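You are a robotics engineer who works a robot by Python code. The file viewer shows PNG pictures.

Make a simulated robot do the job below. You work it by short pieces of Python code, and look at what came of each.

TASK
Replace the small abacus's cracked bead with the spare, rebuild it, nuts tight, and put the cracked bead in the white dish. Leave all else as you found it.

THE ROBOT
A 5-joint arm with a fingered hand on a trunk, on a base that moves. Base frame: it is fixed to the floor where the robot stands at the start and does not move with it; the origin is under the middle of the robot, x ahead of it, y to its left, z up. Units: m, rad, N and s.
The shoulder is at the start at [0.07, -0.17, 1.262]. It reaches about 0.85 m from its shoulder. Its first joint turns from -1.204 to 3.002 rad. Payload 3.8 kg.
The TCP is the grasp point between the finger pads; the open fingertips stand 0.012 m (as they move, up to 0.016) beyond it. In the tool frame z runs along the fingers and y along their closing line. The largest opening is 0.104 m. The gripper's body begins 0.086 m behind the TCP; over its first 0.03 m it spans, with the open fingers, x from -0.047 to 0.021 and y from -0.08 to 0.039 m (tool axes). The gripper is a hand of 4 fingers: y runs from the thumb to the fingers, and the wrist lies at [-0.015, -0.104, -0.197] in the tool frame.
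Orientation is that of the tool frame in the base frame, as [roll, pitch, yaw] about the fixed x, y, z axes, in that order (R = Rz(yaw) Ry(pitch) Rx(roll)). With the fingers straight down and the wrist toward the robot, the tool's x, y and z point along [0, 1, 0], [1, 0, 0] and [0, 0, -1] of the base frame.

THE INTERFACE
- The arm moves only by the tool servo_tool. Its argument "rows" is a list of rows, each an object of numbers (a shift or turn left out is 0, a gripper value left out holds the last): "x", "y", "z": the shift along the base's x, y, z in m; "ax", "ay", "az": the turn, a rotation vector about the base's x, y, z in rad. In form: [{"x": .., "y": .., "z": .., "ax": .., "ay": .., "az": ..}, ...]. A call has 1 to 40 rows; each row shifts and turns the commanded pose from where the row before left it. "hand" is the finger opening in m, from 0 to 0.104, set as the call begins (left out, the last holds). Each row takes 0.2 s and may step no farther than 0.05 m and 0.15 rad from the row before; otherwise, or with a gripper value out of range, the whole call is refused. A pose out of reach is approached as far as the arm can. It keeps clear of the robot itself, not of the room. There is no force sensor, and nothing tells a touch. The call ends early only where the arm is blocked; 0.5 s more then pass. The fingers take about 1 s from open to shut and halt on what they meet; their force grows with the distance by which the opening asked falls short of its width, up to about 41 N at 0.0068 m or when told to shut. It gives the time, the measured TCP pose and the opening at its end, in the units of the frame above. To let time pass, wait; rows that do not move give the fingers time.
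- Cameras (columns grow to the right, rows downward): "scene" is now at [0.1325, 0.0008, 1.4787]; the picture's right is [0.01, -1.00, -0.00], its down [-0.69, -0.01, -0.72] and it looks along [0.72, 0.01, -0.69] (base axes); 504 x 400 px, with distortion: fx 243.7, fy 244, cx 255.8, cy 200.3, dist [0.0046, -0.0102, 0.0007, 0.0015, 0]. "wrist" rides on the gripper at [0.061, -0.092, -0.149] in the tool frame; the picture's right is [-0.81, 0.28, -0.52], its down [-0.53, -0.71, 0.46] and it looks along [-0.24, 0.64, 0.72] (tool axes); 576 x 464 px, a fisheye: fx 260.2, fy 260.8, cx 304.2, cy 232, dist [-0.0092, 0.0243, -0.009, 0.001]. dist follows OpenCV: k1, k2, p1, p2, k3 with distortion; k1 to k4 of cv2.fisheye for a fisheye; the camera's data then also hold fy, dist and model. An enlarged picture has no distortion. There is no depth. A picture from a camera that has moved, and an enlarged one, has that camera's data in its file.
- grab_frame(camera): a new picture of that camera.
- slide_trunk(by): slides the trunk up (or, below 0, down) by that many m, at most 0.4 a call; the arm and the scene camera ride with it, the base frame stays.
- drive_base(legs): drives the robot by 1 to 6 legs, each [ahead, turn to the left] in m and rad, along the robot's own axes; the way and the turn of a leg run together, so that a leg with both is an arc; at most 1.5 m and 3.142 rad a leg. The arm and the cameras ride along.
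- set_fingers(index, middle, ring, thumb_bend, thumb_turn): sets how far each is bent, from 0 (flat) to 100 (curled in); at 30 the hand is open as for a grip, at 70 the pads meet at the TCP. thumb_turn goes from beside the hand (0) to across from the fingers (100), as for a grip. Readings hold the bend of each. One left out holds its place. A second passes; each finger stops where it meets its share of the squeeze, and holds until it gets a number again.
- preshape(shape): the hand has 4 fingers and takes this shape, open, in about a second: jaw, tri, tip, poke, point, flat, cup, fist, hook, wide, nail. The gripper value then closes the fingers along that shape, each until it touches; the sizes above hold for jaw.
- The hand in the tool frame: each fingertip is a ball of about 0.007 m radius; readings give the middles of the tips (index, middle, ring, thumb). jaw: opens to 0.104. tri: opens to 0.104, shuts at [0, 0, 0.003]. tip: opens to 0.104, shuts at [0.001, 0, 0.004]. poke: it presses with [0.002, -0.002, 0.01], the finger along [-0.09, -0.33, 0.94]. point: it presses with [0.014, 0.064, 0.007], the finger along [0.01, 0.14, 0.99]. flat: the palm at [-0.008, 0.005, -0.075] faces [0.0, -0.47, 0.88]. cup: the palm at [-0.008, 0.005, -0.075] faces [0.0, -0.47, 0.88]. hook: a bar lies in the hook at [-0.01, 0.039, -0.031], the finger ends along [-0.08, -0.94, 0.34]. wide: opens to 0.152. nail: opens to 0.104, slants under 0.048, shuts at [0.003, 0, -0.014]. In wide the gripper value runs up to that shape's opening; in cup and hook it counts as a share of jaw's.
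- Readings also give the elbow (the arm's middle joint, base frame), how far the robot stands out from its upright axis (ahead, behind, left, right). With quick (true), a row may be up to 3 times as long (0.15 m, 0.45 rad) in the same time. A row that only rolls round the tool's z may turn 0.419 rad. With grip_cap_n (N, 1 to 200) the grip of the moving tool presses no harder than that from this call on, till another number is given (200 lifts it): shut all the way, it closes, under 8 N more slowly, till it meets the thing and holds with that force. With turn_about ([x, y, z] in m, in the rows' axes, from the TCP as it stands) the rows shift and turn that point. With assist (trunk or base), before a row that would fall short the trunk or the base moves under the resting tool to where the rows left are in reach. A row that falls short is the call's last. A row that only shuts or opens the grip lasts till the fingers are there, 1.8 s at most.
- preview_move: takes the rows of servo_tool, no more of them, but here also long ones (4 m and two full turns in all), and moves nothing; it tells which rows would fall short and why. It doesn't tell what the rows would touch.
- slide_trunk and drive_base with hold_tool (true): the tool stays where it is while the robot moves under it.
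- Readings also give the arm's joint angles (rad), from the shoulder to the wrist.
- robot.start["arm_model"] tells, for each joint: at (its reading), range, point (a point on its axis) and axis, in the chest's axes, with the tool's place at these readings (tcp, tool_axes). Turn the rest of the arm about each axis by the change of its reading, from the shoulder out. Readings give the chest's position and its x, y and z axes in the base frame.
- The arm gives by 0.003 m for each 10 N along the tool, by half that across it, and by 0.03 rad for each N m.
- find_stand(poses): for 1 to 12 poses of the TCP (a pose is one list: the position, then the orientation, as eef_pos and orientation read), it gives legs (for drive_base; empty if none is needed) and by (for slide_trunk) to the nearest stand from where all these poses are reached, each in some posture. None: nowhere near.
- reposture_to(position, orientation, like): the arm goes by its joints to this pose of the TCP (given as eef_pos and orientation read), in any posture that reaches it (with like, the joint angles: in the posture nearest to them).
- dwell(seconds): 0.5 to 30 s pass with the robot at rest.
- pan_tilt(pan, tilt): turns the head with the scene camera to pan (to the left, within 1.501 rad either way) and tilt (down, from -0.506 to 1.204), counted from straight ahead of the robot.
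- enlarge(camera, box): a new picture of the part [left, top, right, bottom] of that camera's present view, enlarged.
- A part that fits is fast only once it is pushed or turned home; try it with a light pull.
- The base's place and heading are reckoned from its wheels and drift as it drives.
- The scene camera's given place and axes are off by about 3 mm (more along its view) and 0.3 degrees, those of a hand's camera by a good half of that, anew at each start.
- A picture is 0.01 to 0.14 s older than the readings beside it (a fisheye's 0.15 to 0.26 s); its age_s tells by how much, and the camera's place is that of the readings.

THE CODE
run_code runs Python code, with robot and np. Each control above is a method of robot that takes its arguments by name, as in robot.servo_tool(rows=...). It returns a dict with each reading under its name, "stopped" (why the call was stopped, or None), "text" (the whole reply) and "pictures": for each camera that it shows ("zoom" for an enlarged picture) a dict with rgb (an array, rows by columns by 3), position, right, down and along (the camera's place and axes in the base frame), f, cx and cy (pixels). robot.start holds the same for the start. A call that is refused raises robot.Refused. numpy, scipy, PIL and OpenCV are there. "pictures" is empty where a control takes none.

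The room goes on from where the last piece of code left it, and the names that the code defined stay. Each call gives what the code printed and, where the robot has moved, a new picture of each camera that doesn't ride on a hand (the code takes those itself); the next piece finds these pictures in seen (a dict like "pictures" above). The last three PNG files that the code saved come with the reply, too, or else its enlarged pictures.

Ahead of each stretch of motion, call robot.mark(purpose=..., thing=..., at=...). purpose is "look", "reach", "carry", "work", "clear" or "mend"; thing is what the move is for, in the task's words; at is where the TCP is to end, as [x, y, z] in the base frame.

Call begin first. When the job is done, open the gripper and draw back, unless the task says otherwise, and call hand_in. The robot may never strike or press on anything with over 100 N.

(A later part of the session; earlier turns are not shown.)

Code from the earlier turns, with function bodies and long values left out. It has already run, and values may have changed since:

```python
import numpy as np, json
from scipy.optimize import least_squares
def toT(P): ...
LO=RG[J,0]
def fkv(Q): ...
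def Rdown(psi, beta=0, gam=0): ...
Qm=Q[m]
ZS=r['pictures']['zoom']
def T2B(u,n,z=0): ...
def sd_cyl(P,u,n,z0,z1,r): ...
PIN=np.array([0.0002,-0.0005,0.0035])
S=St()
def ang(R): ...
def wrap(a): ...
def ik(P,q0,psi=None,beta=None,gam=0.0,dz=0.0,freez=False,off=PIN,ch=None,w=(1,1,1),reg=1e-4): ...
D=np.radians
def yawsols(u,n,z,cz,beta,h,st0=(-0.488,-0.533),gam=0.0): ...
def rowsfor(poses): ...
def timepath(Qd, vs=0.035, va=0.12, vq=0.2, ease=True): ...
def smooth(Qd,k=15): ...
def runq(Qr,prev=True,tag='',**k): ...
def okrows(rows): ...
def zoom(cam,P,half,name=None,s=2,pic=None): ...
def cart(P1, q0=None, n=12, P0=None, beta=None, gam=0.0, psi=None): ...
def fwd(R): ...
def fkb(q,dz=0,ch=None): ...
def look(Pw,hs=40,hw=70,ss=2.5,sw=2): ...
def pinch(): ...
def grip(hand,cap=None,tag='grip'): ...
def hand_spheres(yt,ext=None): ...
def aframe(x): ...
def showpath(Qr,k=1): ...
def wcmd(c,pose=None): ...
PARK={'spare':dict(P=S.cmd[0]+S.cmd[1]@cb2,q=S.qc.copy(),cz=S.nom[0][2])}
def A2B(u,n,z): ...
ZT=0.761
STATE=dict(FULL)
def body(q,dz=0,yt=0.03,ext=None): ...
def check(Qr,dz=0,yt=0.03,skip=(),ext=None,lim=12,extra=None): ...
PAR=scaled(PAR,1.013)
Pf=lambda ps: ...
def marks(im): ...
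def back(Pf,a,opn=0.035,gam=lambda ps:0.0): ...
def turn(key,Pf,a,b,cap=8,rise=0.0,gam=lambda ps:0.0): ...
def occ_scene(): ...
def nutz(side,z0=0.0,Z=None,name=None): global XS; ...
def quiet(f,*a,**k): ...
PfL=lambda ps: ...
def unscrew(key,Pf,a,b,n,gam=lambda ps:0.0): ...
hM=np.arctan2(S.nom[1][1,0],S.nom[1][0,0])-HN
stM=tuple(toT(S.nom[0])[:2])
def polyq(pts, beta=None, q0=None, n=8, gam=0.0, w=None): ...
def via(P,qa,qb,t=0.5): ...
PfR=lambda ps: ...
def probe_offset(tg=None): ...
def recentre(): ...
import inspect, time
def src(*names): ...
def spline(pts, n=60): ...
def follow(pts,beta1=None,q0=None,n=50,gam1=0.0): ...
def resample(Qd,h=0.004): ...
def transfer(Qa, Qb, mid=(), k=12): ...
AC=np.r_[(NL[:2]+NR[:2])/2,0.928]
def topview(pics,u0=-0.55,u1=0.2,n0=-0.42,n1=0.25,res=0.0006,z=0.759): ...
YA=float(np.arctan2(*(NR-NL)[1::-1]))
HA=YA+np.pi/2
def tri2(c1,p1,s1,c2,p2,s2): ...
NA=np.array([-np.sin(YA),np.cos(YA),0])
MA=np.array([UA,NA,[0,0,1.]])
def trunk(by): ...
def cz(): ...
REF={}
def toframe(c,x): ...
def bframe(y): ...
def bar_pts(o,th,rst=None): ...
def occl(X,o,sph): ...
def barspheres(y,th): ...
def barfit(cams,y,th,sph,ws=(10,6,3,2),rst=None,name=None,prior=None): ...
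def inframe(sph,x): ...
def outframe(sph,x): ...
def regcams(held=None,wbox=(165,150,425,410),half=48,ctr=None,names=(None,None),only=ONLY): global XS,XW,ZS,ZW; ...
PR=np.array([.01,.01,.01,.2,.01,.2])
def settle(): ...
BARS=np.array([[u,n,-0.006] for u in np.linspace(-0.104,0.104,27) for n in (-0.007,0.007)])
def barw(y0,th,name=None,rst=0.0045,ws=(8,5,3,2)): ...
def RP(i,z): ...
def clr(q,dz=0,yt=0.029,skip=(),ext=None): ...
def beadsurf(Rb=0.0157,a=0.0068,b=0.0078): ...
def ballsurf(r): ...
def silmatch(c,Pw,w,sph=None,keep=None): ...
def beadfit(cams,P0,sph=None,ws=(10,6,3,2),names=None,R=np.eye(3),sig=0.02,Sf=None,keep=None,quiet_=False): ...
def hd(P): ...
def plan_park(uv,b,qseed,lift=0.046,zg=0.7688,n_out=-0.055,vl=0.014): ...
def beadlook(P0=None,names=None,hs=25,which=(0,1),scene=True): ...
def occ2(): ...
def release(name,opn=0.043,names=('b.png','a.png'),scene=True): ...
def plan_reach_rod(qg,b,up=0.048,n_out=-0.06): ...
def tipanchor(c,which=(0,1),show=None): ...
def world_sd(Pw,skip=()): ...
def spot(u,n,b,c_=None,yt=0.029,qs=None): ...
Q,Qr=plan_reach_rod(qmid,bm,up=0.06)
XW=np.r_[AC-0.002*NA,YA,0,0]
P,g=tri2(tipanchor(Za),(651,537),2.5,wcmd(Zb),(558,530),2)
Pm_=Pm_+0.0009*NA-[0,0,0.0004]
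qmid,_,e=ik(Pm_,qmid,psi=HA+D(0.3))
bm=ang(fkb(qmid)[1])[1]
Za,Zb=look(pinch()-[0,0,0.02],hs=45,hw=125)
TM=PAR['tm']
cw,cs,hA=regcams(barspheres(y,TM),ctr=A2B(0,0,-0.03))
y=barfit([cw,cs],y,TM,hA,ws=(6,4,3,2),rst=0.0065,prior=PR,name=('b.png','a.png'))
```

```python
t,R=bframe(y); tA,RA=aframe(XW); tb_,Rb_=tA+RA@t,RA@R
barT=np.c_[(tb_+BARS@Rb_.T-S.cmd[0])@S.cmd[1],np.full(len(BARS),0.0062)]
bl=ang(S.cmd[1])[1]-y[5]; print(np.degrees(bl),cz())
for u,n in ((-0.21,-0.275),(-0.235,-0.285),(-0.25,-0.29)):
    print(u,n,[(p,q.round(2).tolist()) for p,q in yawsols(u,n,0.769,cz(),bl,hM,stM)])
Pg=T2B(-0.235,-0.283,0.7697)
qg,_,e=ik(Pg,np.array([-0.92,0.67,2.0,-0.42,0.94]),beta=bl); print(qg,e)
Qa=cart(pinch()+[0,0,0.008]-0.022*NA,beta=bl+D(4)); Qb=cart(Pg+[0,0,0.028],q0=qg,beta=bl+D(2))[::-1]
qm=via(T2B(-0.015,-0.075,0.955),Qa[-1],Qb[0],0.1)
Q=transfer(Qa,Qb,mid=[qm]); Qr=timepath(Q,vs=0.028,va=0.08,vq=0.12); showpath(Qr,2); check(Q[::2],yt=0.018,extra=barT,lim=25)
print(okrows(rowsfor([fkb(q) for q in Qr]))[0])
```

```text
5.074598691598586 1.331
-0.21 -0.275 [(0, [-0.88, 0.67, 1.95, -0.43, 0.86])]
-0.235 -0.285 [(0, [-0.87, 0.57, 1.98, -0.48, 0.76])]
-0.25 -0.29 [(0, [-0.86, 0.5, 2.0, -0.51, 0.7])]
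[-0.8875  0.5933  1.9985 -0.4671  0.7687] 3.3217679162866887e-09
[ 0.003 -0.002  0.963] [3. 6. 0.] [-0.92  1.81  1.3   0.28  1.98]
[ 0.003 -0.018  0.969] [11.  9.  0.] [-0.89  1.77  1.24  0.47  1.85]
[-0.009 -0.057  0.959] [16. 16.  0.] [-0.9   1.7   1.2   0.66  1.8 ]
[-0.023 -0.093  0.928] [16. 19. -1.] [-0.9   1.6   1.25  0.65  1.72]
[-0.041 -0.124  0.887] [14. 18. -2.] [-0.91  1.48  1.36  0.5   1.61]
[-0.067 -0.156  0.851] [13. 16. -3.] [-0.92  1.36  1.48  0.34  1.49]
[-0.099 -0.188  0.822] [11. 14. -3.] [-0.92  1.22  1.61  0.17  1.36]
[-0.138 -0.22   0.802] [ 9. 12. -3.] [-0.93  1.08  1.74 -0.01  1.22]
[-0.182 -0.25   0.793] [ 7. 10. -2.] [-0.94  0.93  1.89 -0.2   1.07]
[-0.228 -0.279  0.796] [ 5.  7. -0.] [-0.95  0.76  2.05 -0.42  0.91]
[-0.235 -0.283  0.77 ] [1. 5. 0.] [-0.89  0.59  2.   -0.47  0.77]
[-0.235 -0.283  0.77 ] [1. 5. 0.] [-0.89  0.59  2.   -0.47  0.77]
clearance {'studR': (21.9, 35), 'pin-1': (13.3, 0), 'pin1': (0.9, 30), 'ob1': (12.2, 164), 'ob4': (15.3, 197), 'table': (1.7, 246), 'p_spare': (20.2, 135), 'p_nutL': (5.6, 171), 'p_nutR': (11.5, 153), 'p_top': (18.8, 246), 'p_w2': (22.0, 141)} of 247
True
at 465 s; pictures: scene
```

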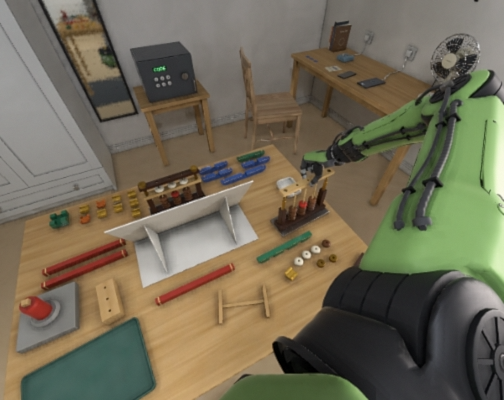

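```python
def soft(pts,q0=None,end=None,w=(1,1,0.15),n=50):
    # follow a rounded polyline; psi, beta, gamma are blended to 'end' and held softly with weights w
    q=S.qc.copy() if q0 is None else np.array(q0); p,R=fkb(q); a0=ang(R); a1=a0 if end is None else end; out=[q]
    Pp,tt=spline([p+R@PIN]+list(pts),n)
    for P,t in zip(Pp[1:],tt[1:]):
        a=a0+np.r_[wrap(a1[0]-a0[0]),a1[1:]-a0[1:]]*t
        q,_,e=ik(P,q,psi=a[0],beta=a[1],gam=a[2],w=w,reg=0.01); out.append(q)
    return np.array(out)
ag=ang(fkb(qg)[1])
Q=soft([pinch()+[0,0,0.008]-0.03*NA,T2B(-0.03,-0.10,0.95),T2B(-0.15,-0.225,0.85),Pg+[0,0,0.04],Pg],end=ag,w=(0.5,0.5,0.15))
Q[-1]=qg; Q=smooth(resample(Q),6)
Qr=timepath(Q,vs=0.028,va=0.08,vq=0.12); showpath(Qr,2); check(Q[::2],yt=0.018,extra=barT,lim=25)
print(okrows(rowsfor([fkb(q) for q in Qr]))[0])
```

```text
[ 0.003 -0.003  0.963] [2. 8. 0.] [-0.92  1.81  1.3   0.29  2.01]
[ 0.003 -0.021  0.968] [ 4. 13.  6.] [-0.97  1.85  1.19  0.51  2.08]
[-0.001 -0.036  0.967] [ 5. 16. 15.] [-1.07  1.92  1.11  0.67  2.19]
[-0.013 -0.063  0.96 ] [ 6. 21. 21.] [-1.13  1.94  1.08  0.78  2.26]
[-0.039 -0.107  0.942] [ 9. 29. 24.] [-1.13  1.87  1.17  0.81  2.25]
[-0.071 -0.142  0.916] [10. 33. 23.] [-1.13  1.79  1.31  0.72  2.18]
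[-0.103 -0.176  0.889] [12. 33. 20.] [-1.13  1.7   1.47  0.57  2.07]
[-0.136 -0.21   0.862] [12. 31. 16.] [-1.13  1.59  1.64  0.36  1.91]
[-0.162 -0.232  0.845] [10. 25. 13.] [-1.13  1.5   1.8   0.12  1.77]
[-0.174 -0.24   0.838] [ 9. 18. 12.] [-1.13  1.45  1.93 -0.11  1.66]
[-0.176 -0.241  0.835] [ 5. 11.  9.] [-1.08  1.34  2.03 -0.34  1.54]
[-0.18  -0.246  0.836] [1. 5. 7.] [-1.03  1.21  2.12 -0.56  1.4 ]
[-0.205 -0.263  0.824] [1. 5. 4.] [-0.99  0.98  2.14 -0.59  1.16]
[-0.232 -0.281  0.806] [1. 5. 3.] [-0.95  0.75  2.13 -0.59  0.93]
[-0.235 -0.283  0.77 ] [1. 5. 0.] [-0.89  0.59  2.   -0.47  0.77]
[-0.235 -0.283  0.77 ] [1. 5. 0.] [-0.89  0.59  2.   -0.47  0.77]
clearance {'pin-1': (13.3, 0), 'pin1': (4.8, 25), 'ob4': (15.8, 348), 'table': (1.1, 350), 'p_top': (18.7, 349)} of 351
True
at 465 s; pictures: scene
```

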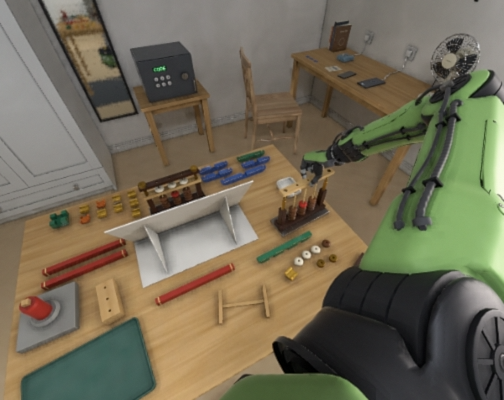

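```python
from scipy.interpolate import CubicSpline
def optpath(qa,qb,extra=None,yt=0.02,margin=0.015,skip=(),nv=3,bref=None,wb=0.0,ns=26,dz=0,init=None):
    tk=np.linspace(0,1,nv+2); ts=np.linspace(0,1,ns); base=qa+np.outer(tk,qb-qa) if init is None else np.array([qa,*init,qb])
    Sp=hand_spheres(yt)[::2]; Sp=Sp if extra is None else np.r_[Sp,extra[::max(1,len(extra)//20)]]
    def cl(Qs):
        p,R,_,_=fkv(Qs); cp,cR=S.nom; p=cp+p@cR.T+[0,0,dz]; R=cR@R
        X=(p[:,None]+np.einsum('nij,kj->nki',R,Sp[:,:3])).reshape(-1,3); o=world_sd(X,skip)
        return np.stack([(v.reshape(len(Qs),-1)-Sp[:,3]).min(1) for v in o.values()],1),R
    c0,_=cl(np.array([qa,qb])); ramp=lambda t:np.minimum(1,t/0.12)[:,None]
    need=np.minimum(np.minimum(c0[0],margin)+(margin-np.minimum(c0[0],margin))*ramp(ts),np.minimum(c0[1],margin)+(margin-np.minimum(c0[1],margin))*ramp(1-ts))
    def mk(x): K=base.copy(); K[1:-1]+=x.reshape(nv,5); return CubicSpline(tk,K,bc_type='natural')
    def f(x):
        Qs=mk(x)(ts); c,R=cl(Qs); r=[np.maximum(0,need-c).ravel()*60,(np.diff(Qs,axis=0)*[1,1,1,0.6,0.4]).ravel()*1.2,np.diff(Qs,2,axis=0).ravel()*3,np.maximum(0,LO+0.05-Qs).ravel()*10]
        if wb: r+=[wb*(np.arctan2(R[:,2,0],-R[:,2,2])-bref),wb*R[:,2,1]]
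        return np.concatenate(r)
    s_=least_squares(f,np.zeros(nv*5),max_nfev=40); return mk(s_.x)(np.linspace(0,1,60))
t0=time.time()
Qb=cart(Pg+[0,0,0.02],q0=qg,beta=bl+D(1))[::-1]
qa=S.qc.copy()
init=[via(T2B(0,-0.06,0.97),qa,Qb[0],0.1),via(T2B(-0.06,-0.16,0.88),qa,Qb[0],0.45),via(T2B(-0.16,-0.24,0.82),qa,Qb[0],0.75)]
Qm=optpath(qa,Qb[0],barT,0.018,margin=0.02,bref=bl,wb=0.15,init=init); print(time.time()-t0)
Q=smooth(resample(np.r_[Qm,Qb]),8)
Qr=timepath(Q,vs=0.028,va=0.08,vq=0.12); showpath(Qr,2); check(Q[::2],yt=0.018,extra=barT,lim=25)
print(okrows(rowsfor([fkb(q) for q in Qr]))[0])
```

```text
Traceback (most recent call last):
  File "code149", line 21, in <module>
    Qm=optpath(qa,Qb[0],barT,0.018,margin=0.02,bref=bl,wb=0.15,init=init); print(time.time()-t0)
  File "code149", line 4, in optpath
    Sp=hand_spheres(yt)[::2]; Sp=Sp if extra is None else np.r_[Sp,extra[::max(1,len(extra)//20)]]
                                                          ~~~~~^^^^^^^^^^^^^^^^^^^^^^^^^^^^^^^^^^^
ValueError: all the input array dimensions except for the concatenation axis must match exactly, but along dimension 1, the array at index 0 has size 5 and the array at index 1 has size 4
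at 465 s; pictures: none, as the robot has not moved
```

```python
def optpath(qa,qb,extra=None,yt=0.02,margin=0.015,skip=(),nv=3,bref=None,wb=0.0,ns=26,dz=0,init=None):
    tk=np.linspace(0,1,nv+2); ts=np.linspace(0,1,ns); base=qa+np.outer(tk,qb-qa) if init is None else np.array([qa,*init,qb])
    Sp=hand_spheres(yt)[::2,:4]; Sp=Sp if extra is None else np.r_[Sp,extra]
    def cl(Qs):
        p,R,_,_=fkv(Qs); cp,cR=S.nom; p=cp+p@cR.T+[0,0,dz]; R=cR@R
        X=(p[:,None]+np.einsum('nij,kj->nki',R,Sp[:,:3])).reshape(-1,3); o=world_sd(X,skip)
        return np.stack([(v.reshape(len(Qs),-1)-Sp[:,3]).min(1) for v in o.values()],1),R
    c0,_=cl(np.array([qa,qb])); ramp=lambda t:np.minimum(1,t/0.12)[:,None]
    need=np.minimum(np.minimum(c0[0],margin)+(margin-np.minimum(c0[0],margin))*ramp(ts),np.minimum(c0[1],margin)+(margin-np.minimum(c0[1],margin))*ramp(1-ts))
    def mk(x): K=base.copy(); K[1:-1]+=x.reshape(nv,5); return CubicSpline(tk,K,bc_type='natural')
    def f(x):
        Qs=mk(x)(ts); c,R=cl(Qs); r=[np.maximum(0,need-c).ravel()*60,(np.diff(Qs,axis=0)*[1,1,1,0.6,0.4]).ravel()*1.2,np.diff(Qs,2,axis=0).ravel()*3,np.maximum(0,LO+0.05-Qs).ravel()*10]
        if wb: r+=[wb*(np.arctan2(R[:,2,0],-R[:,2,2])-bref),wb*R[:,2,1]]
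        return np.concatenate(r)
    s_=least_squares(f,np.zeros(nv*5),max_nfev=30); return mk(s_.x)(np.linspace(0,1,60))
t0=time.time()
Qm=optpath(qa,Qb[0],barT,0.018,margin=0.02,bref=bl,wb=0.15,init=init); print(time.time()-t0)
Q=smooth(resample(np.r_[Qm,Qb]),8)
Qr=timepath(Q,vs=0.028,va=0.08,vq=0.12); showpath(Qr,2); check(Q[::2],yt=0.018,extra=barT,lim=25)
print(okrows(rowsfor([fkb(q) for q in Qr]))[0])
```

```text
6.87254524230957
[0.017 0.001 0.966] [ 0.  6. -1.] [-0.92  1.81  1.27  0.27  2.  ]
[ 0.061 -0.024  0.967] [ 2.  7. -2.] [-0.89  1.71  1.14  0.44  1.89]
[ 0.046 -0.062  0.932] [ 6.  8. -1.] [-0.9   1.62  1.18  0.45  1.77]
[ 0.016 -0.094  0.899] [ 9.  9. -0.] [-0.92  1.55  1.28  0.41  1.67]
[-0.017 -0.126  0.87 ] [12. 10.  0.] [-0.94  1.49  1.39  0.33  1.57]
[-0.051 -0.16   0.844] [14. 10.  1.] [-0.96  1.41  1.52  0.23  1.46]
[-0.086 -0.196  0.822] [15.  8.  1.] [-0.99  1.31  1.65  0.09  1.33]
[-0.122 -0.232  0.804] [15.  6.  1.] [-1.    1.18  1.78 -0.08  1.18]
[-0.166 -0.263  0.793] [11.  5.  1.] [-0.99  0.99  1.92 -0.26  1.03]
[-0.217 -0.28   0.789] [5. 5. 0.] [-0.95  0.76  2.03 -0.42  0.89]
[-0.235 -0.283  0.77 ] [1. 5. 0.] [-0.89  0.59  2.   -0.47  0.77]
[-0.235 -0.283  0.77 ] [1. 5. 0.] [-0.89  0.59  2.   -0.47  0.77]
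clearance {'pin-1': (13.3, 0), 'pin1': (11.1, 0), 'ob4': (15.8, 241), 'table': (1.1, 241), 'p_nutL': (19.3, 162), 'p_nutR': (21.1, 154), 'p_top': (18.7, 241)} of 242
True
at 465 s; pictures: scene
```

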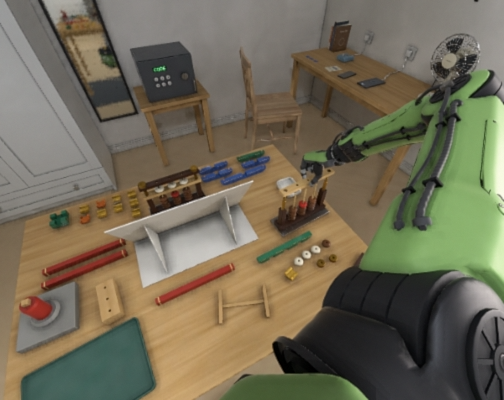

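```python
runq(Qr,tag='park mid'); settle()
yawb=ang(S.cmd[1])[0]-np.pi/2
y0=np.r_[pinch()+[0,0,0.0045],yawb,0,0]
ya,_=barw(y0,TM,'c.png',rst=0.0065); print(((ya[:3]-pinch())*1000).round(1),np.degrees(ya[3]-yawb))
Z=zoom('wrist',pinch(),140,'b.png',2)
```

```text
park mid t 469.4 stopped None err mm [1.1 1.1 1. ] deg [0.08 0.12 0.25] q [-0.888  0.592  2.    -0.466  0.766] open 0.0207 chest [ 0.0002 -0.0001  1.3309]
bar mm [355.7 -33.6 773.9] yaw,roll,pitch deg [-49.1    0.38   0.17] [154] 0.02
[ 0.4 -0.1  4.2] 0.3426839643999498
at 470 s; pictures: scene, c.png, b.png
```

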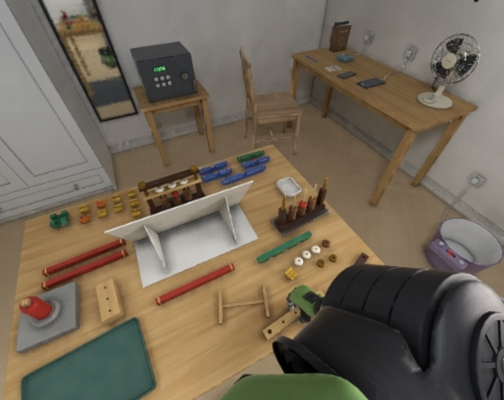

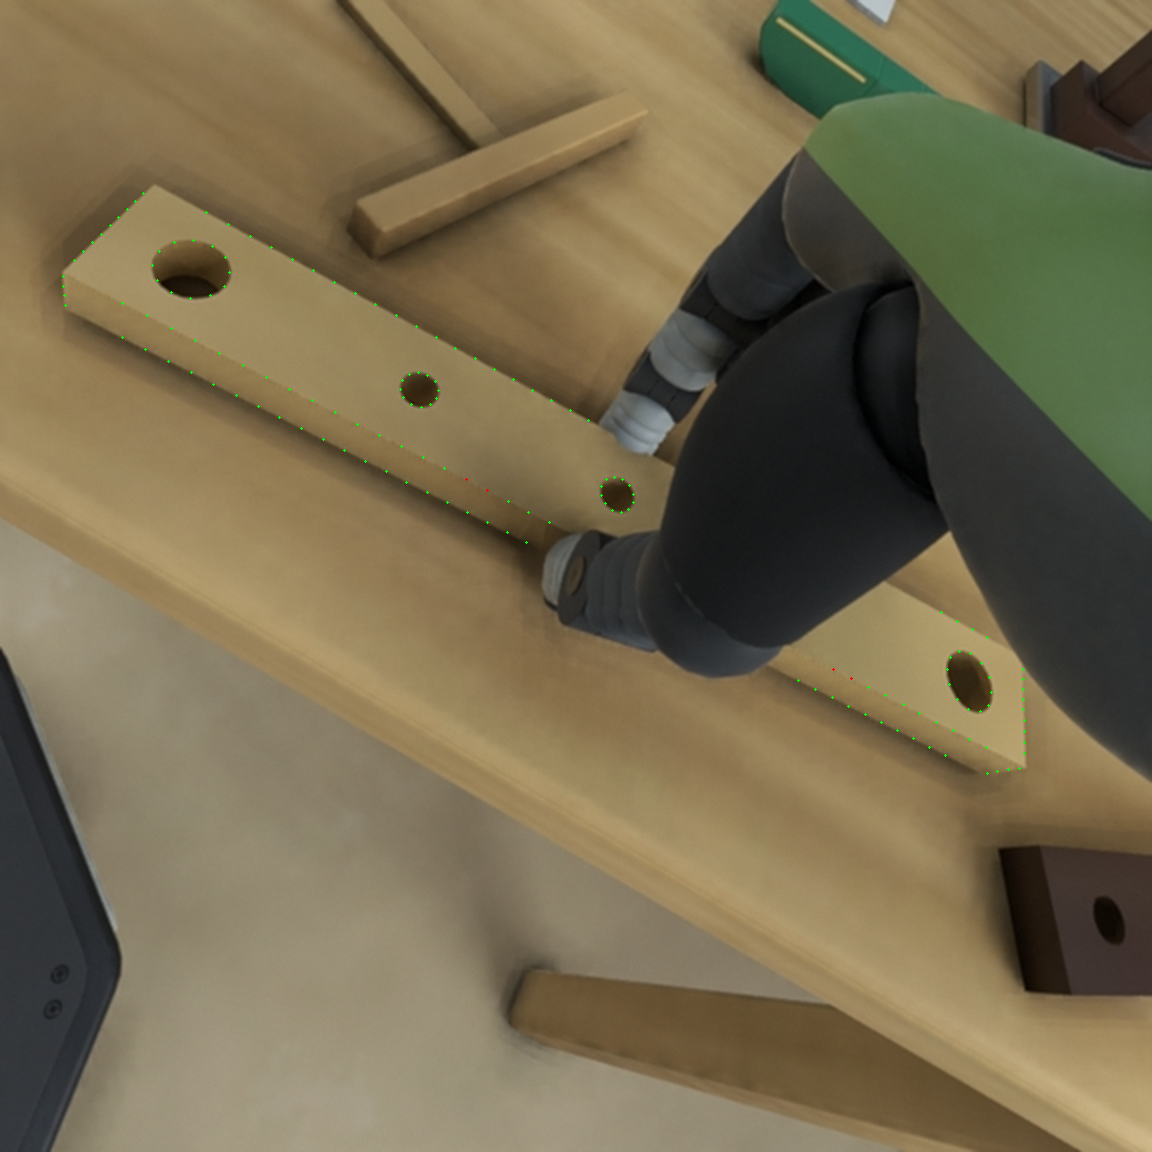

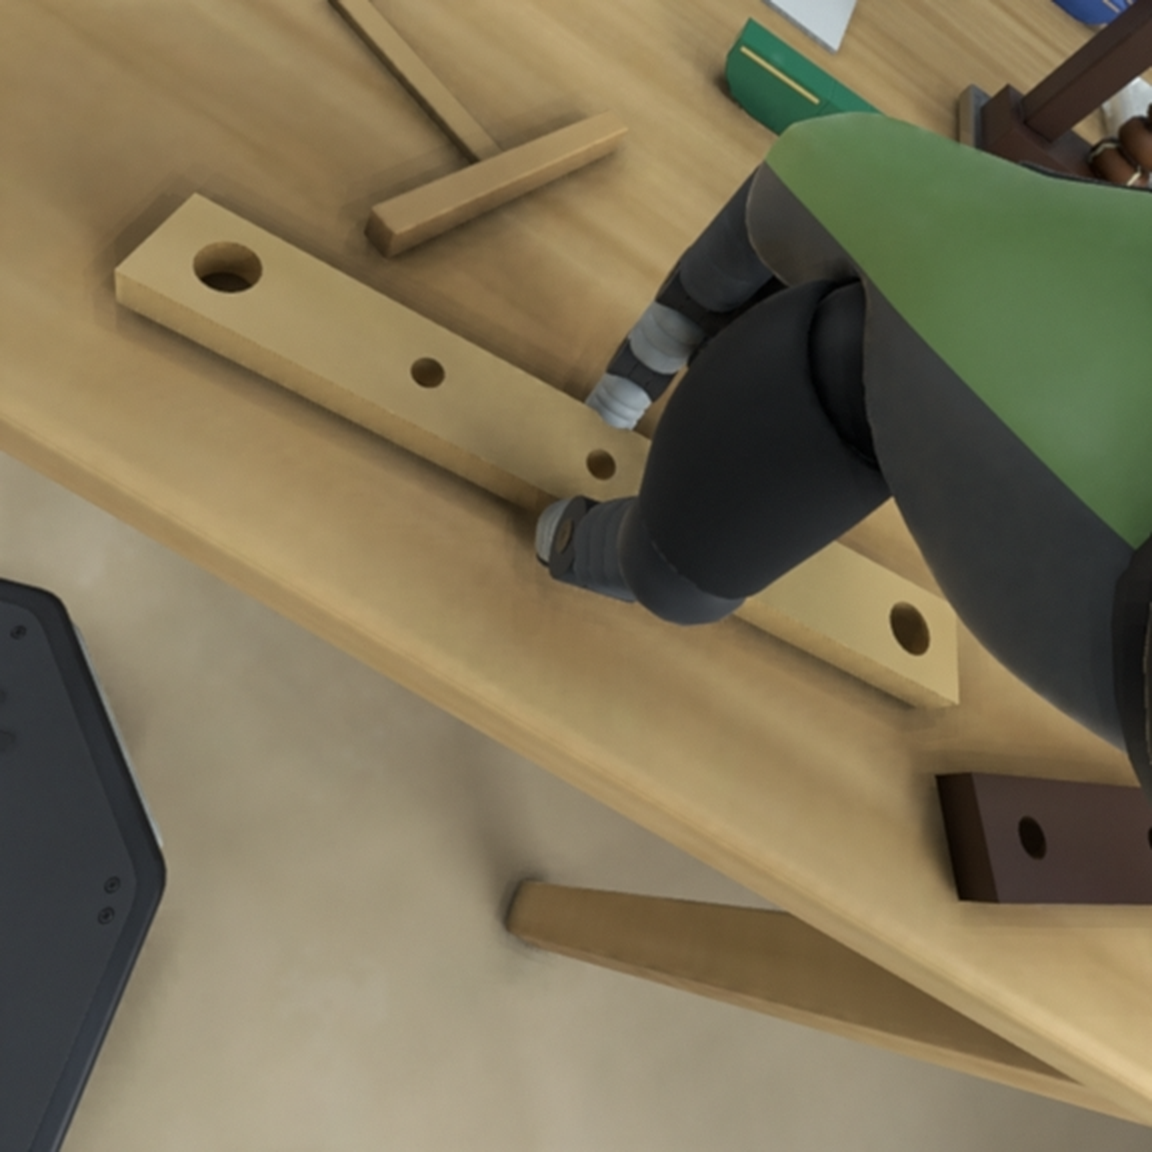

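```python
robot.mark(purpose='clear',thing='middle beam',at=(pinch()+[0,0,0.04]).tolist())
grip(0.040); settle()
yb,Z=barw(ya,TM,rst=0.0065); print(((yb[:3]-pinch())*1000).round(1),np.degrees(yb[3]-yawb))
PARK['mid']={'P':np.r_[yb[:2],0.767],'yaw':yb[3],'q':S.qc.copy(),'cz':cz(),'y':yb.copy(),'Z':Z}
ZBC=[0.7925+0.0078+0.0156*k for k in range(4)]
def hclear(P,R,yt,skip=(),ext=None):
    Sp=hand_spheres(yt,ext); X=P+(Sp[:,:3]-PIN)@R.T
    o={k:float((v-Sp[:,3]).min()*1000) for k,v in world_sd(X,skip).items()}; k=min(o,key=o.get); return round(o[k],1),k
for k in (3,2):
    res=[]
    for ps in range(-150,91,6):
        for be in range(-30,70,3):
            R=Rdown(HA+D(ps),D(be)); c_,w_=hclear(RP(0,ZBC[k]),R,0.0255,skip=('stack0',)); res.append((c_,w_,ps,be))
    res.sort(reverse=True); print(k,res[:14])
```

```text
grip t 471.4 stopped None err mm [0.8 0.9 0. ] deg [-0.42 -0.09  0.15] q [-0.887  0.592  2.004 -0.478  0.764] open 0.0407 chest [0.     0.0001 1.3309]
[[0.0001, 0.0275, 0.0044], [-0.0007, -0.0278, 0.0031]] [54.0, 93.0, 95.0, 54.0, 100.0]
bar mm [356.  -33.8 771.3] yaw,roll,pitch deg [-49.17   2.12   0.51] [160] 0.23
[ 0.6 -0.4  1.6] 0.26913450372375125
3 [(4.3, 'rod0', 30, 9), (4.2, 'rod1', 24, 9), (3.6, 'rod1', 36, 9), (2.9, 'rod1', 24, 12), (2.5, 'rod0', 18, 6), (2.5, 'rod0', 12, 6), (2.5, 'rod0', 6, 6), (2.4, 'rod0', 36, 6), (2.4, 'rod0', 30, 6), (2.4, 'rod0', 24, 6), (2.3, 'rod0', 48, 6), (2.3, 'rod0', 42, 6), (1.9, 'rod1', 18, 9), (1.9, 'rod1', 0, 6)]
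2 [(-1.5, 'rod1', 36, 12), (-2.3, 'rod1', 42, 12), (-2.9, 'rod1', 30, 12), (-3.0, 'rod0', 30, 9), (-3.0, 'rod0', 24, 9), (-3.1, 'rod0', 42, 9), (-3.1, 'rod0', 36, 9), (-3.2, 'rod0', 54, 9), (-3.2, 'rod0', 48, 9), (-3.4, 'rod1', 48, 12), (-3.4, 'rod1', 18, 9), (-4.1, 'rod1', 24, 12), (-4.5, 'rod1', 18, 12), (-4.7, 'stack1', -60, 12)]
at 472 s; pictures: scene, 1155_zoom.png
```

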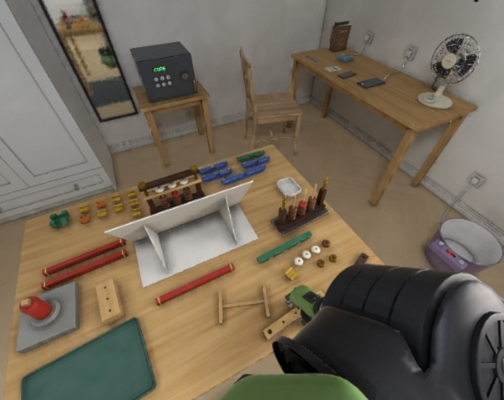

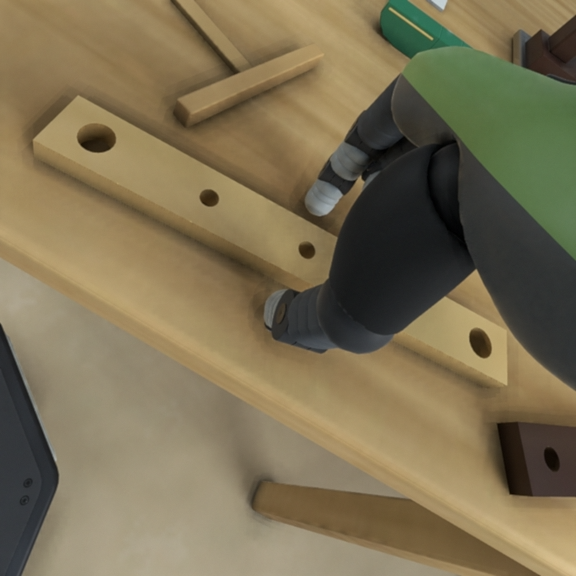

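```python
def sideclear(k,ps,be,d,gap=0.0015,gam=0,full=False):
    R=Rdown(HA+D(ps),D(be),D(gam)); f_=fwd(R); yt=np.sqrt(0.0227**2-d**2)+gap
    Sp=hand_spheres(yt); X=RP(0,ZBC[k])-d*f_+(Sp[:,:3]-PIN)@R.T
    o={}
    for k_,v in world_sd(X,('stack0',)).items():
        v=(v-Sp[:,3])*1000
        if k_=='base': v=v[(Sp[:,2]<-0.005)|(Sp[:,4]>1)]
        o[k_]=round(float(v.min()),1)
    if full: return dict(sorted(o.items(),key=lambda kv:kv[1])[:5])
    k_=min(o,key=o.get); return o[k_],k_
for k in (2,1,0):
  for d in (0,0.003,0.005,0.007):
    res=[]
    for ps in list(range(-126,-70,4))+list(range(60,125,4)):
        for be in (range(20,76,5) if ps<0 else range(-75,-19,5)):
            res.append((*sideclear(k,ps,be,d),ps,be))
    res.sort(reverse=True); print(k,d,res[:5])
```

```text
2 0 [(-4.5, 'postL', 84, -75), (-4.7, 'postL', 84, -55), (-4.7, 'postL', 84, -70), (-4.8, 'stack1', 88, -75), (-4.8, 'postL', 84, -60)]
2 0.003 [(-2.9, 'stack1', -94, 75), (-3.0, 'stack1', -94, 70), (-3.1, 'stack1', 88, -75), (-3.2, 'stack1', 88, -70), (-3.2, 'stack1', -94, 65)]
2 0.005 [(-1.3, 'stack1', -94, 75), (-1.4, 'stack1', -94, 70), (-1.6, 'stack1', -94, 65), (-1.8, 'stack1', -94, 60), (-1.9, 'stack1', 88, -70)]
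2 0.007 [(0.4, 'stack1', -94, 75), (0.3, 'stack1', -94, 70), (0.1, 'stack1', -94, 65), (-0.1, 'stack1', -94, 60), (-0.3, 'stack1', -94, 55)]
1 0 [(-4.5, 'postL', 84, -75), (-4.7, 'postL', 84, -55), (-4.7, 'postL', 84, -70), (-4.8, 'stack1', 88, -75), (-4.8, 'postL', 84, -60)]
1 0.003 [(-2.9, 'stack1', -94, 75), (-3.0, 'stack1', -94, 70), (-3.1, 'stack1', 88, -75), (-3.2, 'stack1', 88, -70), (-3.2, 'stack1', -94, 65)]
1 0.005 [(-1.3, 'stack1', -94, 75), (-1.4, 'stack1', -94, 70), (-1.6, 'stack1', -94, 65), (-1.8, 'stack1', -94, 60), (-1.9, 'stack1', 88, -70)]
1 0.007 [(0.4, 'stack1', -94, 75), (0.3, 'stack1', -94, 70), (0.1, 'stack1', -94, 65), (-0.1, 'stack1', -94, 60), (-0.3, 'stack1', -94, 55)]
0 0 [(-4.5, 'postL', 84, -75), (-4.7, 'postL', 84, -55), (-4.7, 'postL', 84, -70), (-4.8, 'stack1', 88, -75), (-4.8, 'postL', 84, -60)]
0 0.003 [(-3.1, 'stack1', 88, -75), (-3.2, 'stack1', 88, -70), (-3.3, 'stack1', 88, -65), (-3.4, 'stack1', -94, 60), (-3.5, 'stack1', 88, -60)]
0 0.005 [(-1.8, 'stack1', -94, 60), (-1.9, 'stack1', 88, -70), (-1.9, 'stack1', 88, -75), (-2.0, 'stack1', 88, -65), (-2.1, 'stack1', 88, -60)]
0 0.007 [(-0.3, 'stack1', -94, 55), (-0.3, 'ob0', -94, 60), (-0.4, 'stack1', 88, -75), (-0.5, 'stack1', 88, -65), (-0.5, 'stack1', 88, -70)]
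at 472 s; pictures: none, as the robot has not moved
```

```python
def sidepose(k,be,ps=-94,d=0.005,q0=(-0.33,1.1,2.03,-1.45,2.68)):
    R=Rdown(HA+D(ps),D(be)); P=RP(0,ZBC[k])-d*fwd(R)
    return ik(P,np.array(q0),psi=HA+D(ps),beta=D(be),freez=True,dz=-0.2)
for ps in (-91,-94,-97):
  for be in (40,45,50,55,60):
    q,d_,e=sidepose(0,be,ps); print(ps,be,round(cz()+d_,3),q.round(2),round(e,4),clr(q,d_,0.0226,skip=('stack0','base')))
for ps in (22,27,32):
    q,d_,e=ik(RP(0,ZBC[3]),np.array([-0.87,1.88,1.25,0.6,1.78]),psi=HA+D(ps),beta=D(9),freez=True,dz=-0.15); print(ps,round(cz()+d_,3),q.round(2),round(e,4),clr(q,d_,0.0265,skip=('stack0',)))
```

```text
-91 40 1.183 [-0.24  0.94  1.86 -1.31  2.4 ] 0.0 {'stack1': -4.5, 'postL': -0.5, 'rod1': 8.3}
-91 45 1.152 [-0.32  1.05  1.94 -1.3   2.57] 0.0 {'stack1': -3.9, 'postL': 0.3, 'rod1': 9.0}
-91 50 1.119 [-0.42  1.2   2.01 -1.31  2.78] 0.0 {'stack1': -3.3, 'postL': 1.0, 'rod1': 9.5}
-91 55 1.094 [-0.5   1.34  2.06 -1.33  2.98] 0.0203 {'stack1': -2.7, 'postL': 1.0, 'ob0': 6.6}
-91 60 1.081 [-0.47  1.33  2.09 -1.39  2.98] 0.0827 {'stack1': -1.5, 'postL': 0.0, 'ob0': 5.0}
-94 40 1.173 [-0.21  0.93  1.88 -1.39  2.41] 0.0 {'stack1': -2.8, 'postL': -2.2, 'rod1': 10.0}
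-94 45 1.144 [-0.28  1.03  1.96 -1.39  2.56] 0.0 {'stack1': -2.2, 'postL': -1.5, 'rod1': 10.7}
-94 50 1.113 [-0.36  1.15  2.03 -1.39  2.73] 0.0 {'stack1': -1.7, 'postL': -0.8, 'ob0': 9.1}
-94 55 1.083 [-0.46  1.32  2.09 -1.39  2.97] 0.0 {'stack1': -1.3, 'postL': -0.2, 'ob0': 5.2}
-94 60 1.067 [-0.43  1.32  2.11 -1.46  2.98] 0.0564 {'postL': -1.3, 'stack1': -0.2, 'ob0': 3.4}
-97 40 1.161 [-0.17  0.92  1.9  -1.47  2.41] 0.0 {'postL': -4.3, 'stack1': -1.1, 'rod1': 11.8}
-97 45 1.134 [-0.23  1.01  1.97 -1.47  2.54] 0.0 {'postL': -3.2, 'stack1': -0.5, 'rod0': 12.3}
-97 50 1.105 [-0.3   1.11  2.04 -1.47  2.7 ] 0.0 {'postL': -2.7, 'stack1': -0.2, 'ob0': 8.6}
-97 55 1.076 [-0.38  1.24  2.1  -1.47  2.88] 0.0 {'postL': -2.1, 'stack1': 0.2, 'ob0': 4.8}
-97 60 1.053 [-0.4   1.31  2.14 -1.52  2.98] 0.03 {'postL': -2.5, 'stack1': 0.8, 'ob0': 1.7}
22 1.181 [-0.87  1.87  1.28  0.55  1.81] 0.0 {'rod1': 3.3, 'rod0': 4.3, 'stack1': 18.6}
27 1.169 [-0.87  1.89  1.24  0.65  1.76] 0.0 {'rod0': 4.3, 'rod1': 5.6, 'stack1': 16.0}
32 1.155 [-0.87  1.91  1.19  0.75  1.71] 0.0 {'rod0': 4.3, 'rod1': 5.0, 'stack1': 13.4}
at 472 s; pictures: none, as the robot has not moved
```

```python
CZP=1.248
def spot2(u,n,b,c_,yt,d=0.0,seeds=None):
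    out=[]
    for p,q in yawsols(u,n,0.769,c_,b,hM,stM):
        P=T2B(u,n,0.7688)-d*fwd(fkb(q)[1])
        q,_,e=ik(P,q,beta=b,dz=c_-cz())
        if e>1e-3 or q[0]<-1.09: continue
        out.append((p,q,body(q,c_-cz(),yt)))
    return out
def mincl(B,skip=()):
    o={k:float((v-B[:,3]).min()*1000) for k,v in world_sd(B[:,:3],('table',)+skip).items()}; k=min(o,key=o.get); return round(o[k],1),k
cand={}
for u in np.arange(0.045,0.111,0.011):
    for n in np.arange(-0.215,-0.07,0.012):
        for p,q,B in spot2(u,n,D(50),CZP,0.027,0.004):
            c_,k=mincl(np.r_[B,[[*T2B(u,n,0.769),0.0157]]])
            if c_>5: cand[(round(u,3),round(n,3))]=(c_,p,q,B)
print(len(cand))
ts=toT(PARK['spare']['P'])
for b_ in (50,9):
  for c_ in (CZP,1.26):
    print('spare',b_,c_,[(p,q.round(2),mincl(B,('p_spare',))) for p,q,B in spot2(ts[0],ts[1],D(b_),c_,0.027,0.002)])
Bsp=spot2(ts[0],ts[1],D(50),CZP,0.027,0.002)[0][2]
def dist(B,uv): P=T2B(*uv); return float((sd_cyl(B[:,:3],P[0],P[1],ZT,ZT+0.0156,0.0157)-B[:,3]).min()*1000)
keys=list(cand); Dm=np.array([[dist(cand[a][3],b_) if a!=b_ else -99 for b_ in keys] for a in keys]); Ds=np.array([dist(Bsp,k) for k in keys]); Cc=np.array([cand[k][0] for k in keys])
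Db=np.array([[np.hypot(a[0]-b_[0],a[1]-b_[1])*1000-31.4 for b_ in keys] for a in keys]); edge=np.array([(0.132-k[0]-0.0157)*1000 for k in keys])
best=[]
for i in range(len(keys)):
    for j in range(len(keys)):
        m=np.minimum.reduce([Dm[:,i],Dm[:,j],Dm[i,:],Dm[j,:],Db[i],Db[j],Ds,Cc,edge]); k=int(np.argmax(m))
        best.append((min(m[k],Dm[j,i],Db[i,j],Ds[i],Ds[j],Cc[i],Cc[j],edge[i],edge[j]),keys[i],keys[j],keys[k]))
best.sort(reverse=True)
for b_ in best[:6]: print(round(b_[0],1),[tuple(map(float,k)) for k in b_[1:]])
for u,n in ((-0.12,-0.235),(-0.115,-0.225),(-0.24,-0.165),(-0.23,-0.21)):
    print(u,n,[(p,q.round(2),mincl(B)) for p,q,B in spot2(u,n,D(9),1.26,0.027)])
```

```text
72
spare 50 1.248 [(-28, array([-0.61,  1.03,  0.95,  0.75,  2.06]), (4.2, 'p_nutR'))]
spare 50 1.26 [(-32, array([-0.59,  1.  ,  0.94,  0.72,  2.05]), (3.4, 'p_nutR'))]
spare 9 1.248 [(6, array([-0.93,  1.4 ,  1.34,  0.32,  1.55]), (12.4, 'ob0'))]
spare 9 1.26 [(-44, array([-0.96,  1.37,  1.68, -0.55,  2.23]), (10.1, 'p_nutR')), (-4, array([-0.91,  1.35,  1.39,  0.16,  1.63]), (11.4, 'p_nutR'))]
5.3 [(0.111, -0.071), (0.111, -0.119), (0.111, -0.191)]
5.3 [(0.111, -0.071), (0.1, -0.119), (0.111, -0.191)]
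5.3 [(0.111, -0.071), (0.089, -0.119), (0.111, -0.191)]
5.3 [(0.111, -0.071), (0.078, -0.119), (0.111, -0.191)]
5.3 [(0.111, -0.143), (0.111, -0.191), (0.1, -0.071)]
5.3 [(0.1, -0.071), (0.111, -0.107), (0.111, -0.191)]
-0.12 -0.235 []
-0.115 -0.225 [(-110, array([-0.45,  0.63,  2.06, -1.89,  2.34]), (9.3, 'ob1'))]
-0.24 -0.165 [(-26, array([-0.58,  0.61,  2.16, -1.03,  1.14]), (10.0, 'ob4'))]
-0.23 -0.21 [(-14, array([-0.8 ,  0.8 ,  2.19, -0.79,  1.21]), (11.6, 'ob1'))]
at 472 s; pictures: none, as the robot has not moved
```

```python
CZD=1.255
Bsp=max(spot2(ts[0],ts[1],D(9),CZD,0.028),key=lambda s_:s_[0])[2]
pick={}
for k in keys:
    r_=[s_ for s_ in spot2(*k,D(9),CZD,0.028) if s_[1][3]>-0.2]
    if r_: pick[k]=max(r_,key=lambda s_:s_[0])
Dp=np.array([[dist(pick[a][2],b_) if (a in pick and a!=b_) else -99 for b_ in keys] for a in keys]); Cp=np.array([mincl(pick[a][2],('p_spare',))[0] if a in pick else -99 for a in keys])
Ds=np.array([dist(Bsp,k) for k in keys]); edge=np.array([(0.135-k[0]-0.0157)*1000*0.6 for k in keys])
best=[]
for i in range(len(keys)):      # b2
    for j in range(len(keys)):  # b1
        m=np.minimum.reduce([Dm[:,i],Dm[:,j],Dp[i,:],Dp[j,:],Db[i],Db[j],Ds,Cc,edge]); k=int(np.argmax(m))
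        best.append((min(m[k],Dm[j,i],Dp[j,i],Cp[i],Cp[j],Db[i,j],Ds[i],Ds[j],Cc[i],Cc[j],edge[i],edge[j]),keys[i],keys[j],keys[k]))
best.sort(reverse=True)
for b_ in best[:8]: print(round(b_[0],1),[tuple(map(float,k)) for k in b_[1:]])
for u,n in ((-0.24,-0.165),(-0.23,-0.21),(-0.225,-0.215),(-0.12,-0.215),(-0.13,-0.23)):
    print(u,n,[(p,q.round(2),mincl(B)) for p,q,B in spot2(u,n,D(9),CZD,0.028)])
```

```text
11.6 [(0.056, -0.155), (0.1, -0.167), (0.1, -0.083)]
11.6 [(0.056, -0.155), (0.1, -0.179), (0.1, -0.083)]
11.6 [(0.056, -0.167), (0.1, -0.167), (0.089, -0.083)]
11.6 [(0.056, -0.167), (0.1, -0.179), (0.089, -0.083)]
11.6 [(0.056, -0.179), (0.1, -0.179), (0.078, -0.083)]
11.3 [(0.056, -0.143), (0.1, -0.155), (0.1, -0.071)]
11.3 [(0.056, -0.143), (0.1, -0.167), (0.1, -0.071)]
11.3 [(0.056, -0.143), (0.1, -0.179), (0.1, -0.071)]
-0.24 -0.165 [(-26, array([-0.58,  0.62,  2.18, -1.05,  1.16]), (9.4, 'ob4'))]
-0.23 -0.21 [(-14, array([-0.81,  0.83,  2.21, -0.8 ,  1.23]), (11.7, 'ob1'))]
-0.225 -0.215 [(-10, array([-0.85,  0.9 ,  2.19, -0.71,  1.25]), (9.4, 'ob1'))]
-0.12 -0.215 []
-0.13 -0.23 []
at 472 s; pictures: none, as the robot has not moved
```

```python
BP={'b2':(0.056,-0.160),'b1':(0.100,-0.172),'b0':(0.092,-0.085)}
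Bs=[spot2(*BP[k],D(50),CZP,0.027,0.004)[0][2] for k in BP]+[max([s_ for s_ in spot2(*BP[k],D(9),CZD,0.028)],key=lambda s_:s_[1][3])[2] for k in ('b2','b1')]+[Bsp]
print([[round(dist(B,BP[k]),1) for k in BP] for B in Bs])
out=[]
for u in np.arange(-0.14,0.08,0.01):
    for n in np.arange(-0.25,-0.08,0.01):
        if min(dist(B,(u,n)) for B in Bs)<5: continue
        P=T2B(u,n,0.769)
        if mincl(np.array([[*P,0.0157]]))[0]<7: continue
        for p,q,B in spot2(u,n,D(9),CZD,0.027):
            c_=mincl(B)
            if c_[0]>4: out.append((c_,round(u,3),round(n,3),p,q.round(2)))
out.sort(key=lambda s_:-s_[0][0])
for o in out[:12]: print(o)
```

```text
[[4.2, -12.1, 28.8], [22.6, 4.2, 51.8], [15.1, 17.0, 4.2], [4.8, 21.8, 26.0], [29.7, 4.8, 30.5], [22.5, 48.0, 44.7]]
((22.9, 'ob1'), np.float64(-0.12), np.float64(-0.24), -110, array([-0.49,  0.64,  2.11, -1.91,  2.37]))
((21.4, 'p_mid'), np.float64(-0.11), np.float64(-0.24), -98, array([-0.6 ,  0.73,  2.14, -1.74,  2.3 ]))
((20.7, 'p_nutL'), np.float64(-0.11), np.float64(-0.23), -98, array([-0.57,  0.72,  2.13, -1.74,  2.27]))
((14.2, 'p_mid'), np.float64(-0.1), np.float64(-0.24), -86, array([-0.73,  0.85,  2.16, -1.53,  2.26]))
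((13.1, 'p_mid'), np.float64(-0.08), np.float64(-0.24), -74, array([-0.9 ,  1.04,  2.13, -1.3 ,  2.33]))
((12.1, 'p_nutL'), np.float64(-0.11), np.float64(-0.22), -98, array([-0.53,  0.71,  2.11, -1.75,  2.25]))
((10.4, 'p_mid'), np.float64(-0.09), np.float64(-0.24), -78, array([-0.83,  0.96,  2.15, -1.39,  2.28]))
((8.9, 'p_nutL'), np.float64(-0.1), np.float64(-0.23), -82, array([-0.73,  0.86,  2.15, -1.49,  2.22]))
((8.3, 'p_mid'), np.float64(-0.08), np.float64(-0.25), -78, array([-0.91,  1.03,  2.15, -1.34,  2.37]))
((5.9, 'p_mid'), np.float64(-0.1), np.float64(-0.25), -88, array([-0.75,  0.84,  2.17, -1.56,  2.3 ]))
((5.1, 'p_w1'), np.float64(-0.1), np.float64(-0.19), -58, array([-0.79,  1.02,  2.08, -1.14,  2.03]))
((4.7, 'ob1'), np.float64(-0.11), np.float64(-0.21), -100, array([-0.49,  0.69,  2.08, -1.77,  2.23]))
at 472 s; pictures: none, as the robot has not moved
```

```python
BP['b3']=(-0.23,-0.21)
CZ3=1.165
P3=RP(0,ZBC[3]+0.0005)
q3,_,e=ik(P3,np.array([-0.87,1.89,1.24,0.65,1.76]),beta=D(9),dz=CZ3-cz()); print(np.degrees(wrap(ang(fkb(q3)[1])[0]-HA)),e)
Qa=cart(pinch()+[0,0,0.026],beta=D(7))
Qm=optpath(Qa[-1],q3,None,0.028,margin=0.025)
Q=smooth(resample(np.r_[Qa,Qm]),8); Qr=timepath(Q,vs=0.035,va=0.12,vq=0.16); showpath(Qr,3); check(Q[::2],yt=0.028,lim=15)
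robot.mark(purpose='reach',thing='top brown bead',at=P3.tolist())
runq(Qr,tag='over b3')
trunk(CZ3+0.075-cz()); settle()
XW=np.r_[AC-0.001*NA,YA,0,0]
cw,cs,hA=regcams(); print((MA@(pinch()-XW[:3])*1000).round(1))
Za,Zb=look(pinch()-[0,0,0.02],hs=30,hw=80)
```

```text
28.536513745973156 4.3528164406225756e-10
[-0.235 -0.283  0.787] [ 3.  6. -0.] [-0.93  0.67  2.05 -0.46  0.84]
[-0.187 -0.213  0.821] [13. 11. -6.] [-0.92  1.05  1.9  -0.12  1.13]
[-0.116 -0.153  0.849] [18. 10. -5.] [-0.9   1.33  1.67  0.14  1.33]
[-0.065 -0.089  0.903] [22. 10. -4.] [-0.89  1.57  1.47  0.37  1.51]
[-0.044 -0.026  0.975] [27.  9. -1.] [-0.87  1.79  1.3   0.58  1.67]
[-0.042  0.001  1.014] [29.  9. -0.] [-0.87  1.9   1.22  0.68  1.74]
clearance {'table': (1.2, 0), 'p_mid': (7.9, 0)} of 219
over b3 t 475.2 stopped None err mm [ 1.1  1.2 -0. ] deg [-0.44  0.05  0.12] q [-0.871  1.902  1.218  0.681  1.747] open 0.0408 chest [ 0.0004 -0.0007  1.3298]
trunk t 476.8 stopped None err mm [1.5 2.5 0.4] deg [-0.38 -0.1   0.04] q [-0.871  1.901  1.223  0.675  1.745] open 0.0408 chest [-0.0006  0.0002  1.2407]
abacus by wrist [-0.2 -1.   0.2] 0.37 279 0.32 | scene [ 1.1 -5.2  0.1] -0.11 305 0.25
[-45.1  -0.5  -5.6]
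at 477 s; pictures: scene, a.png, b.png
```

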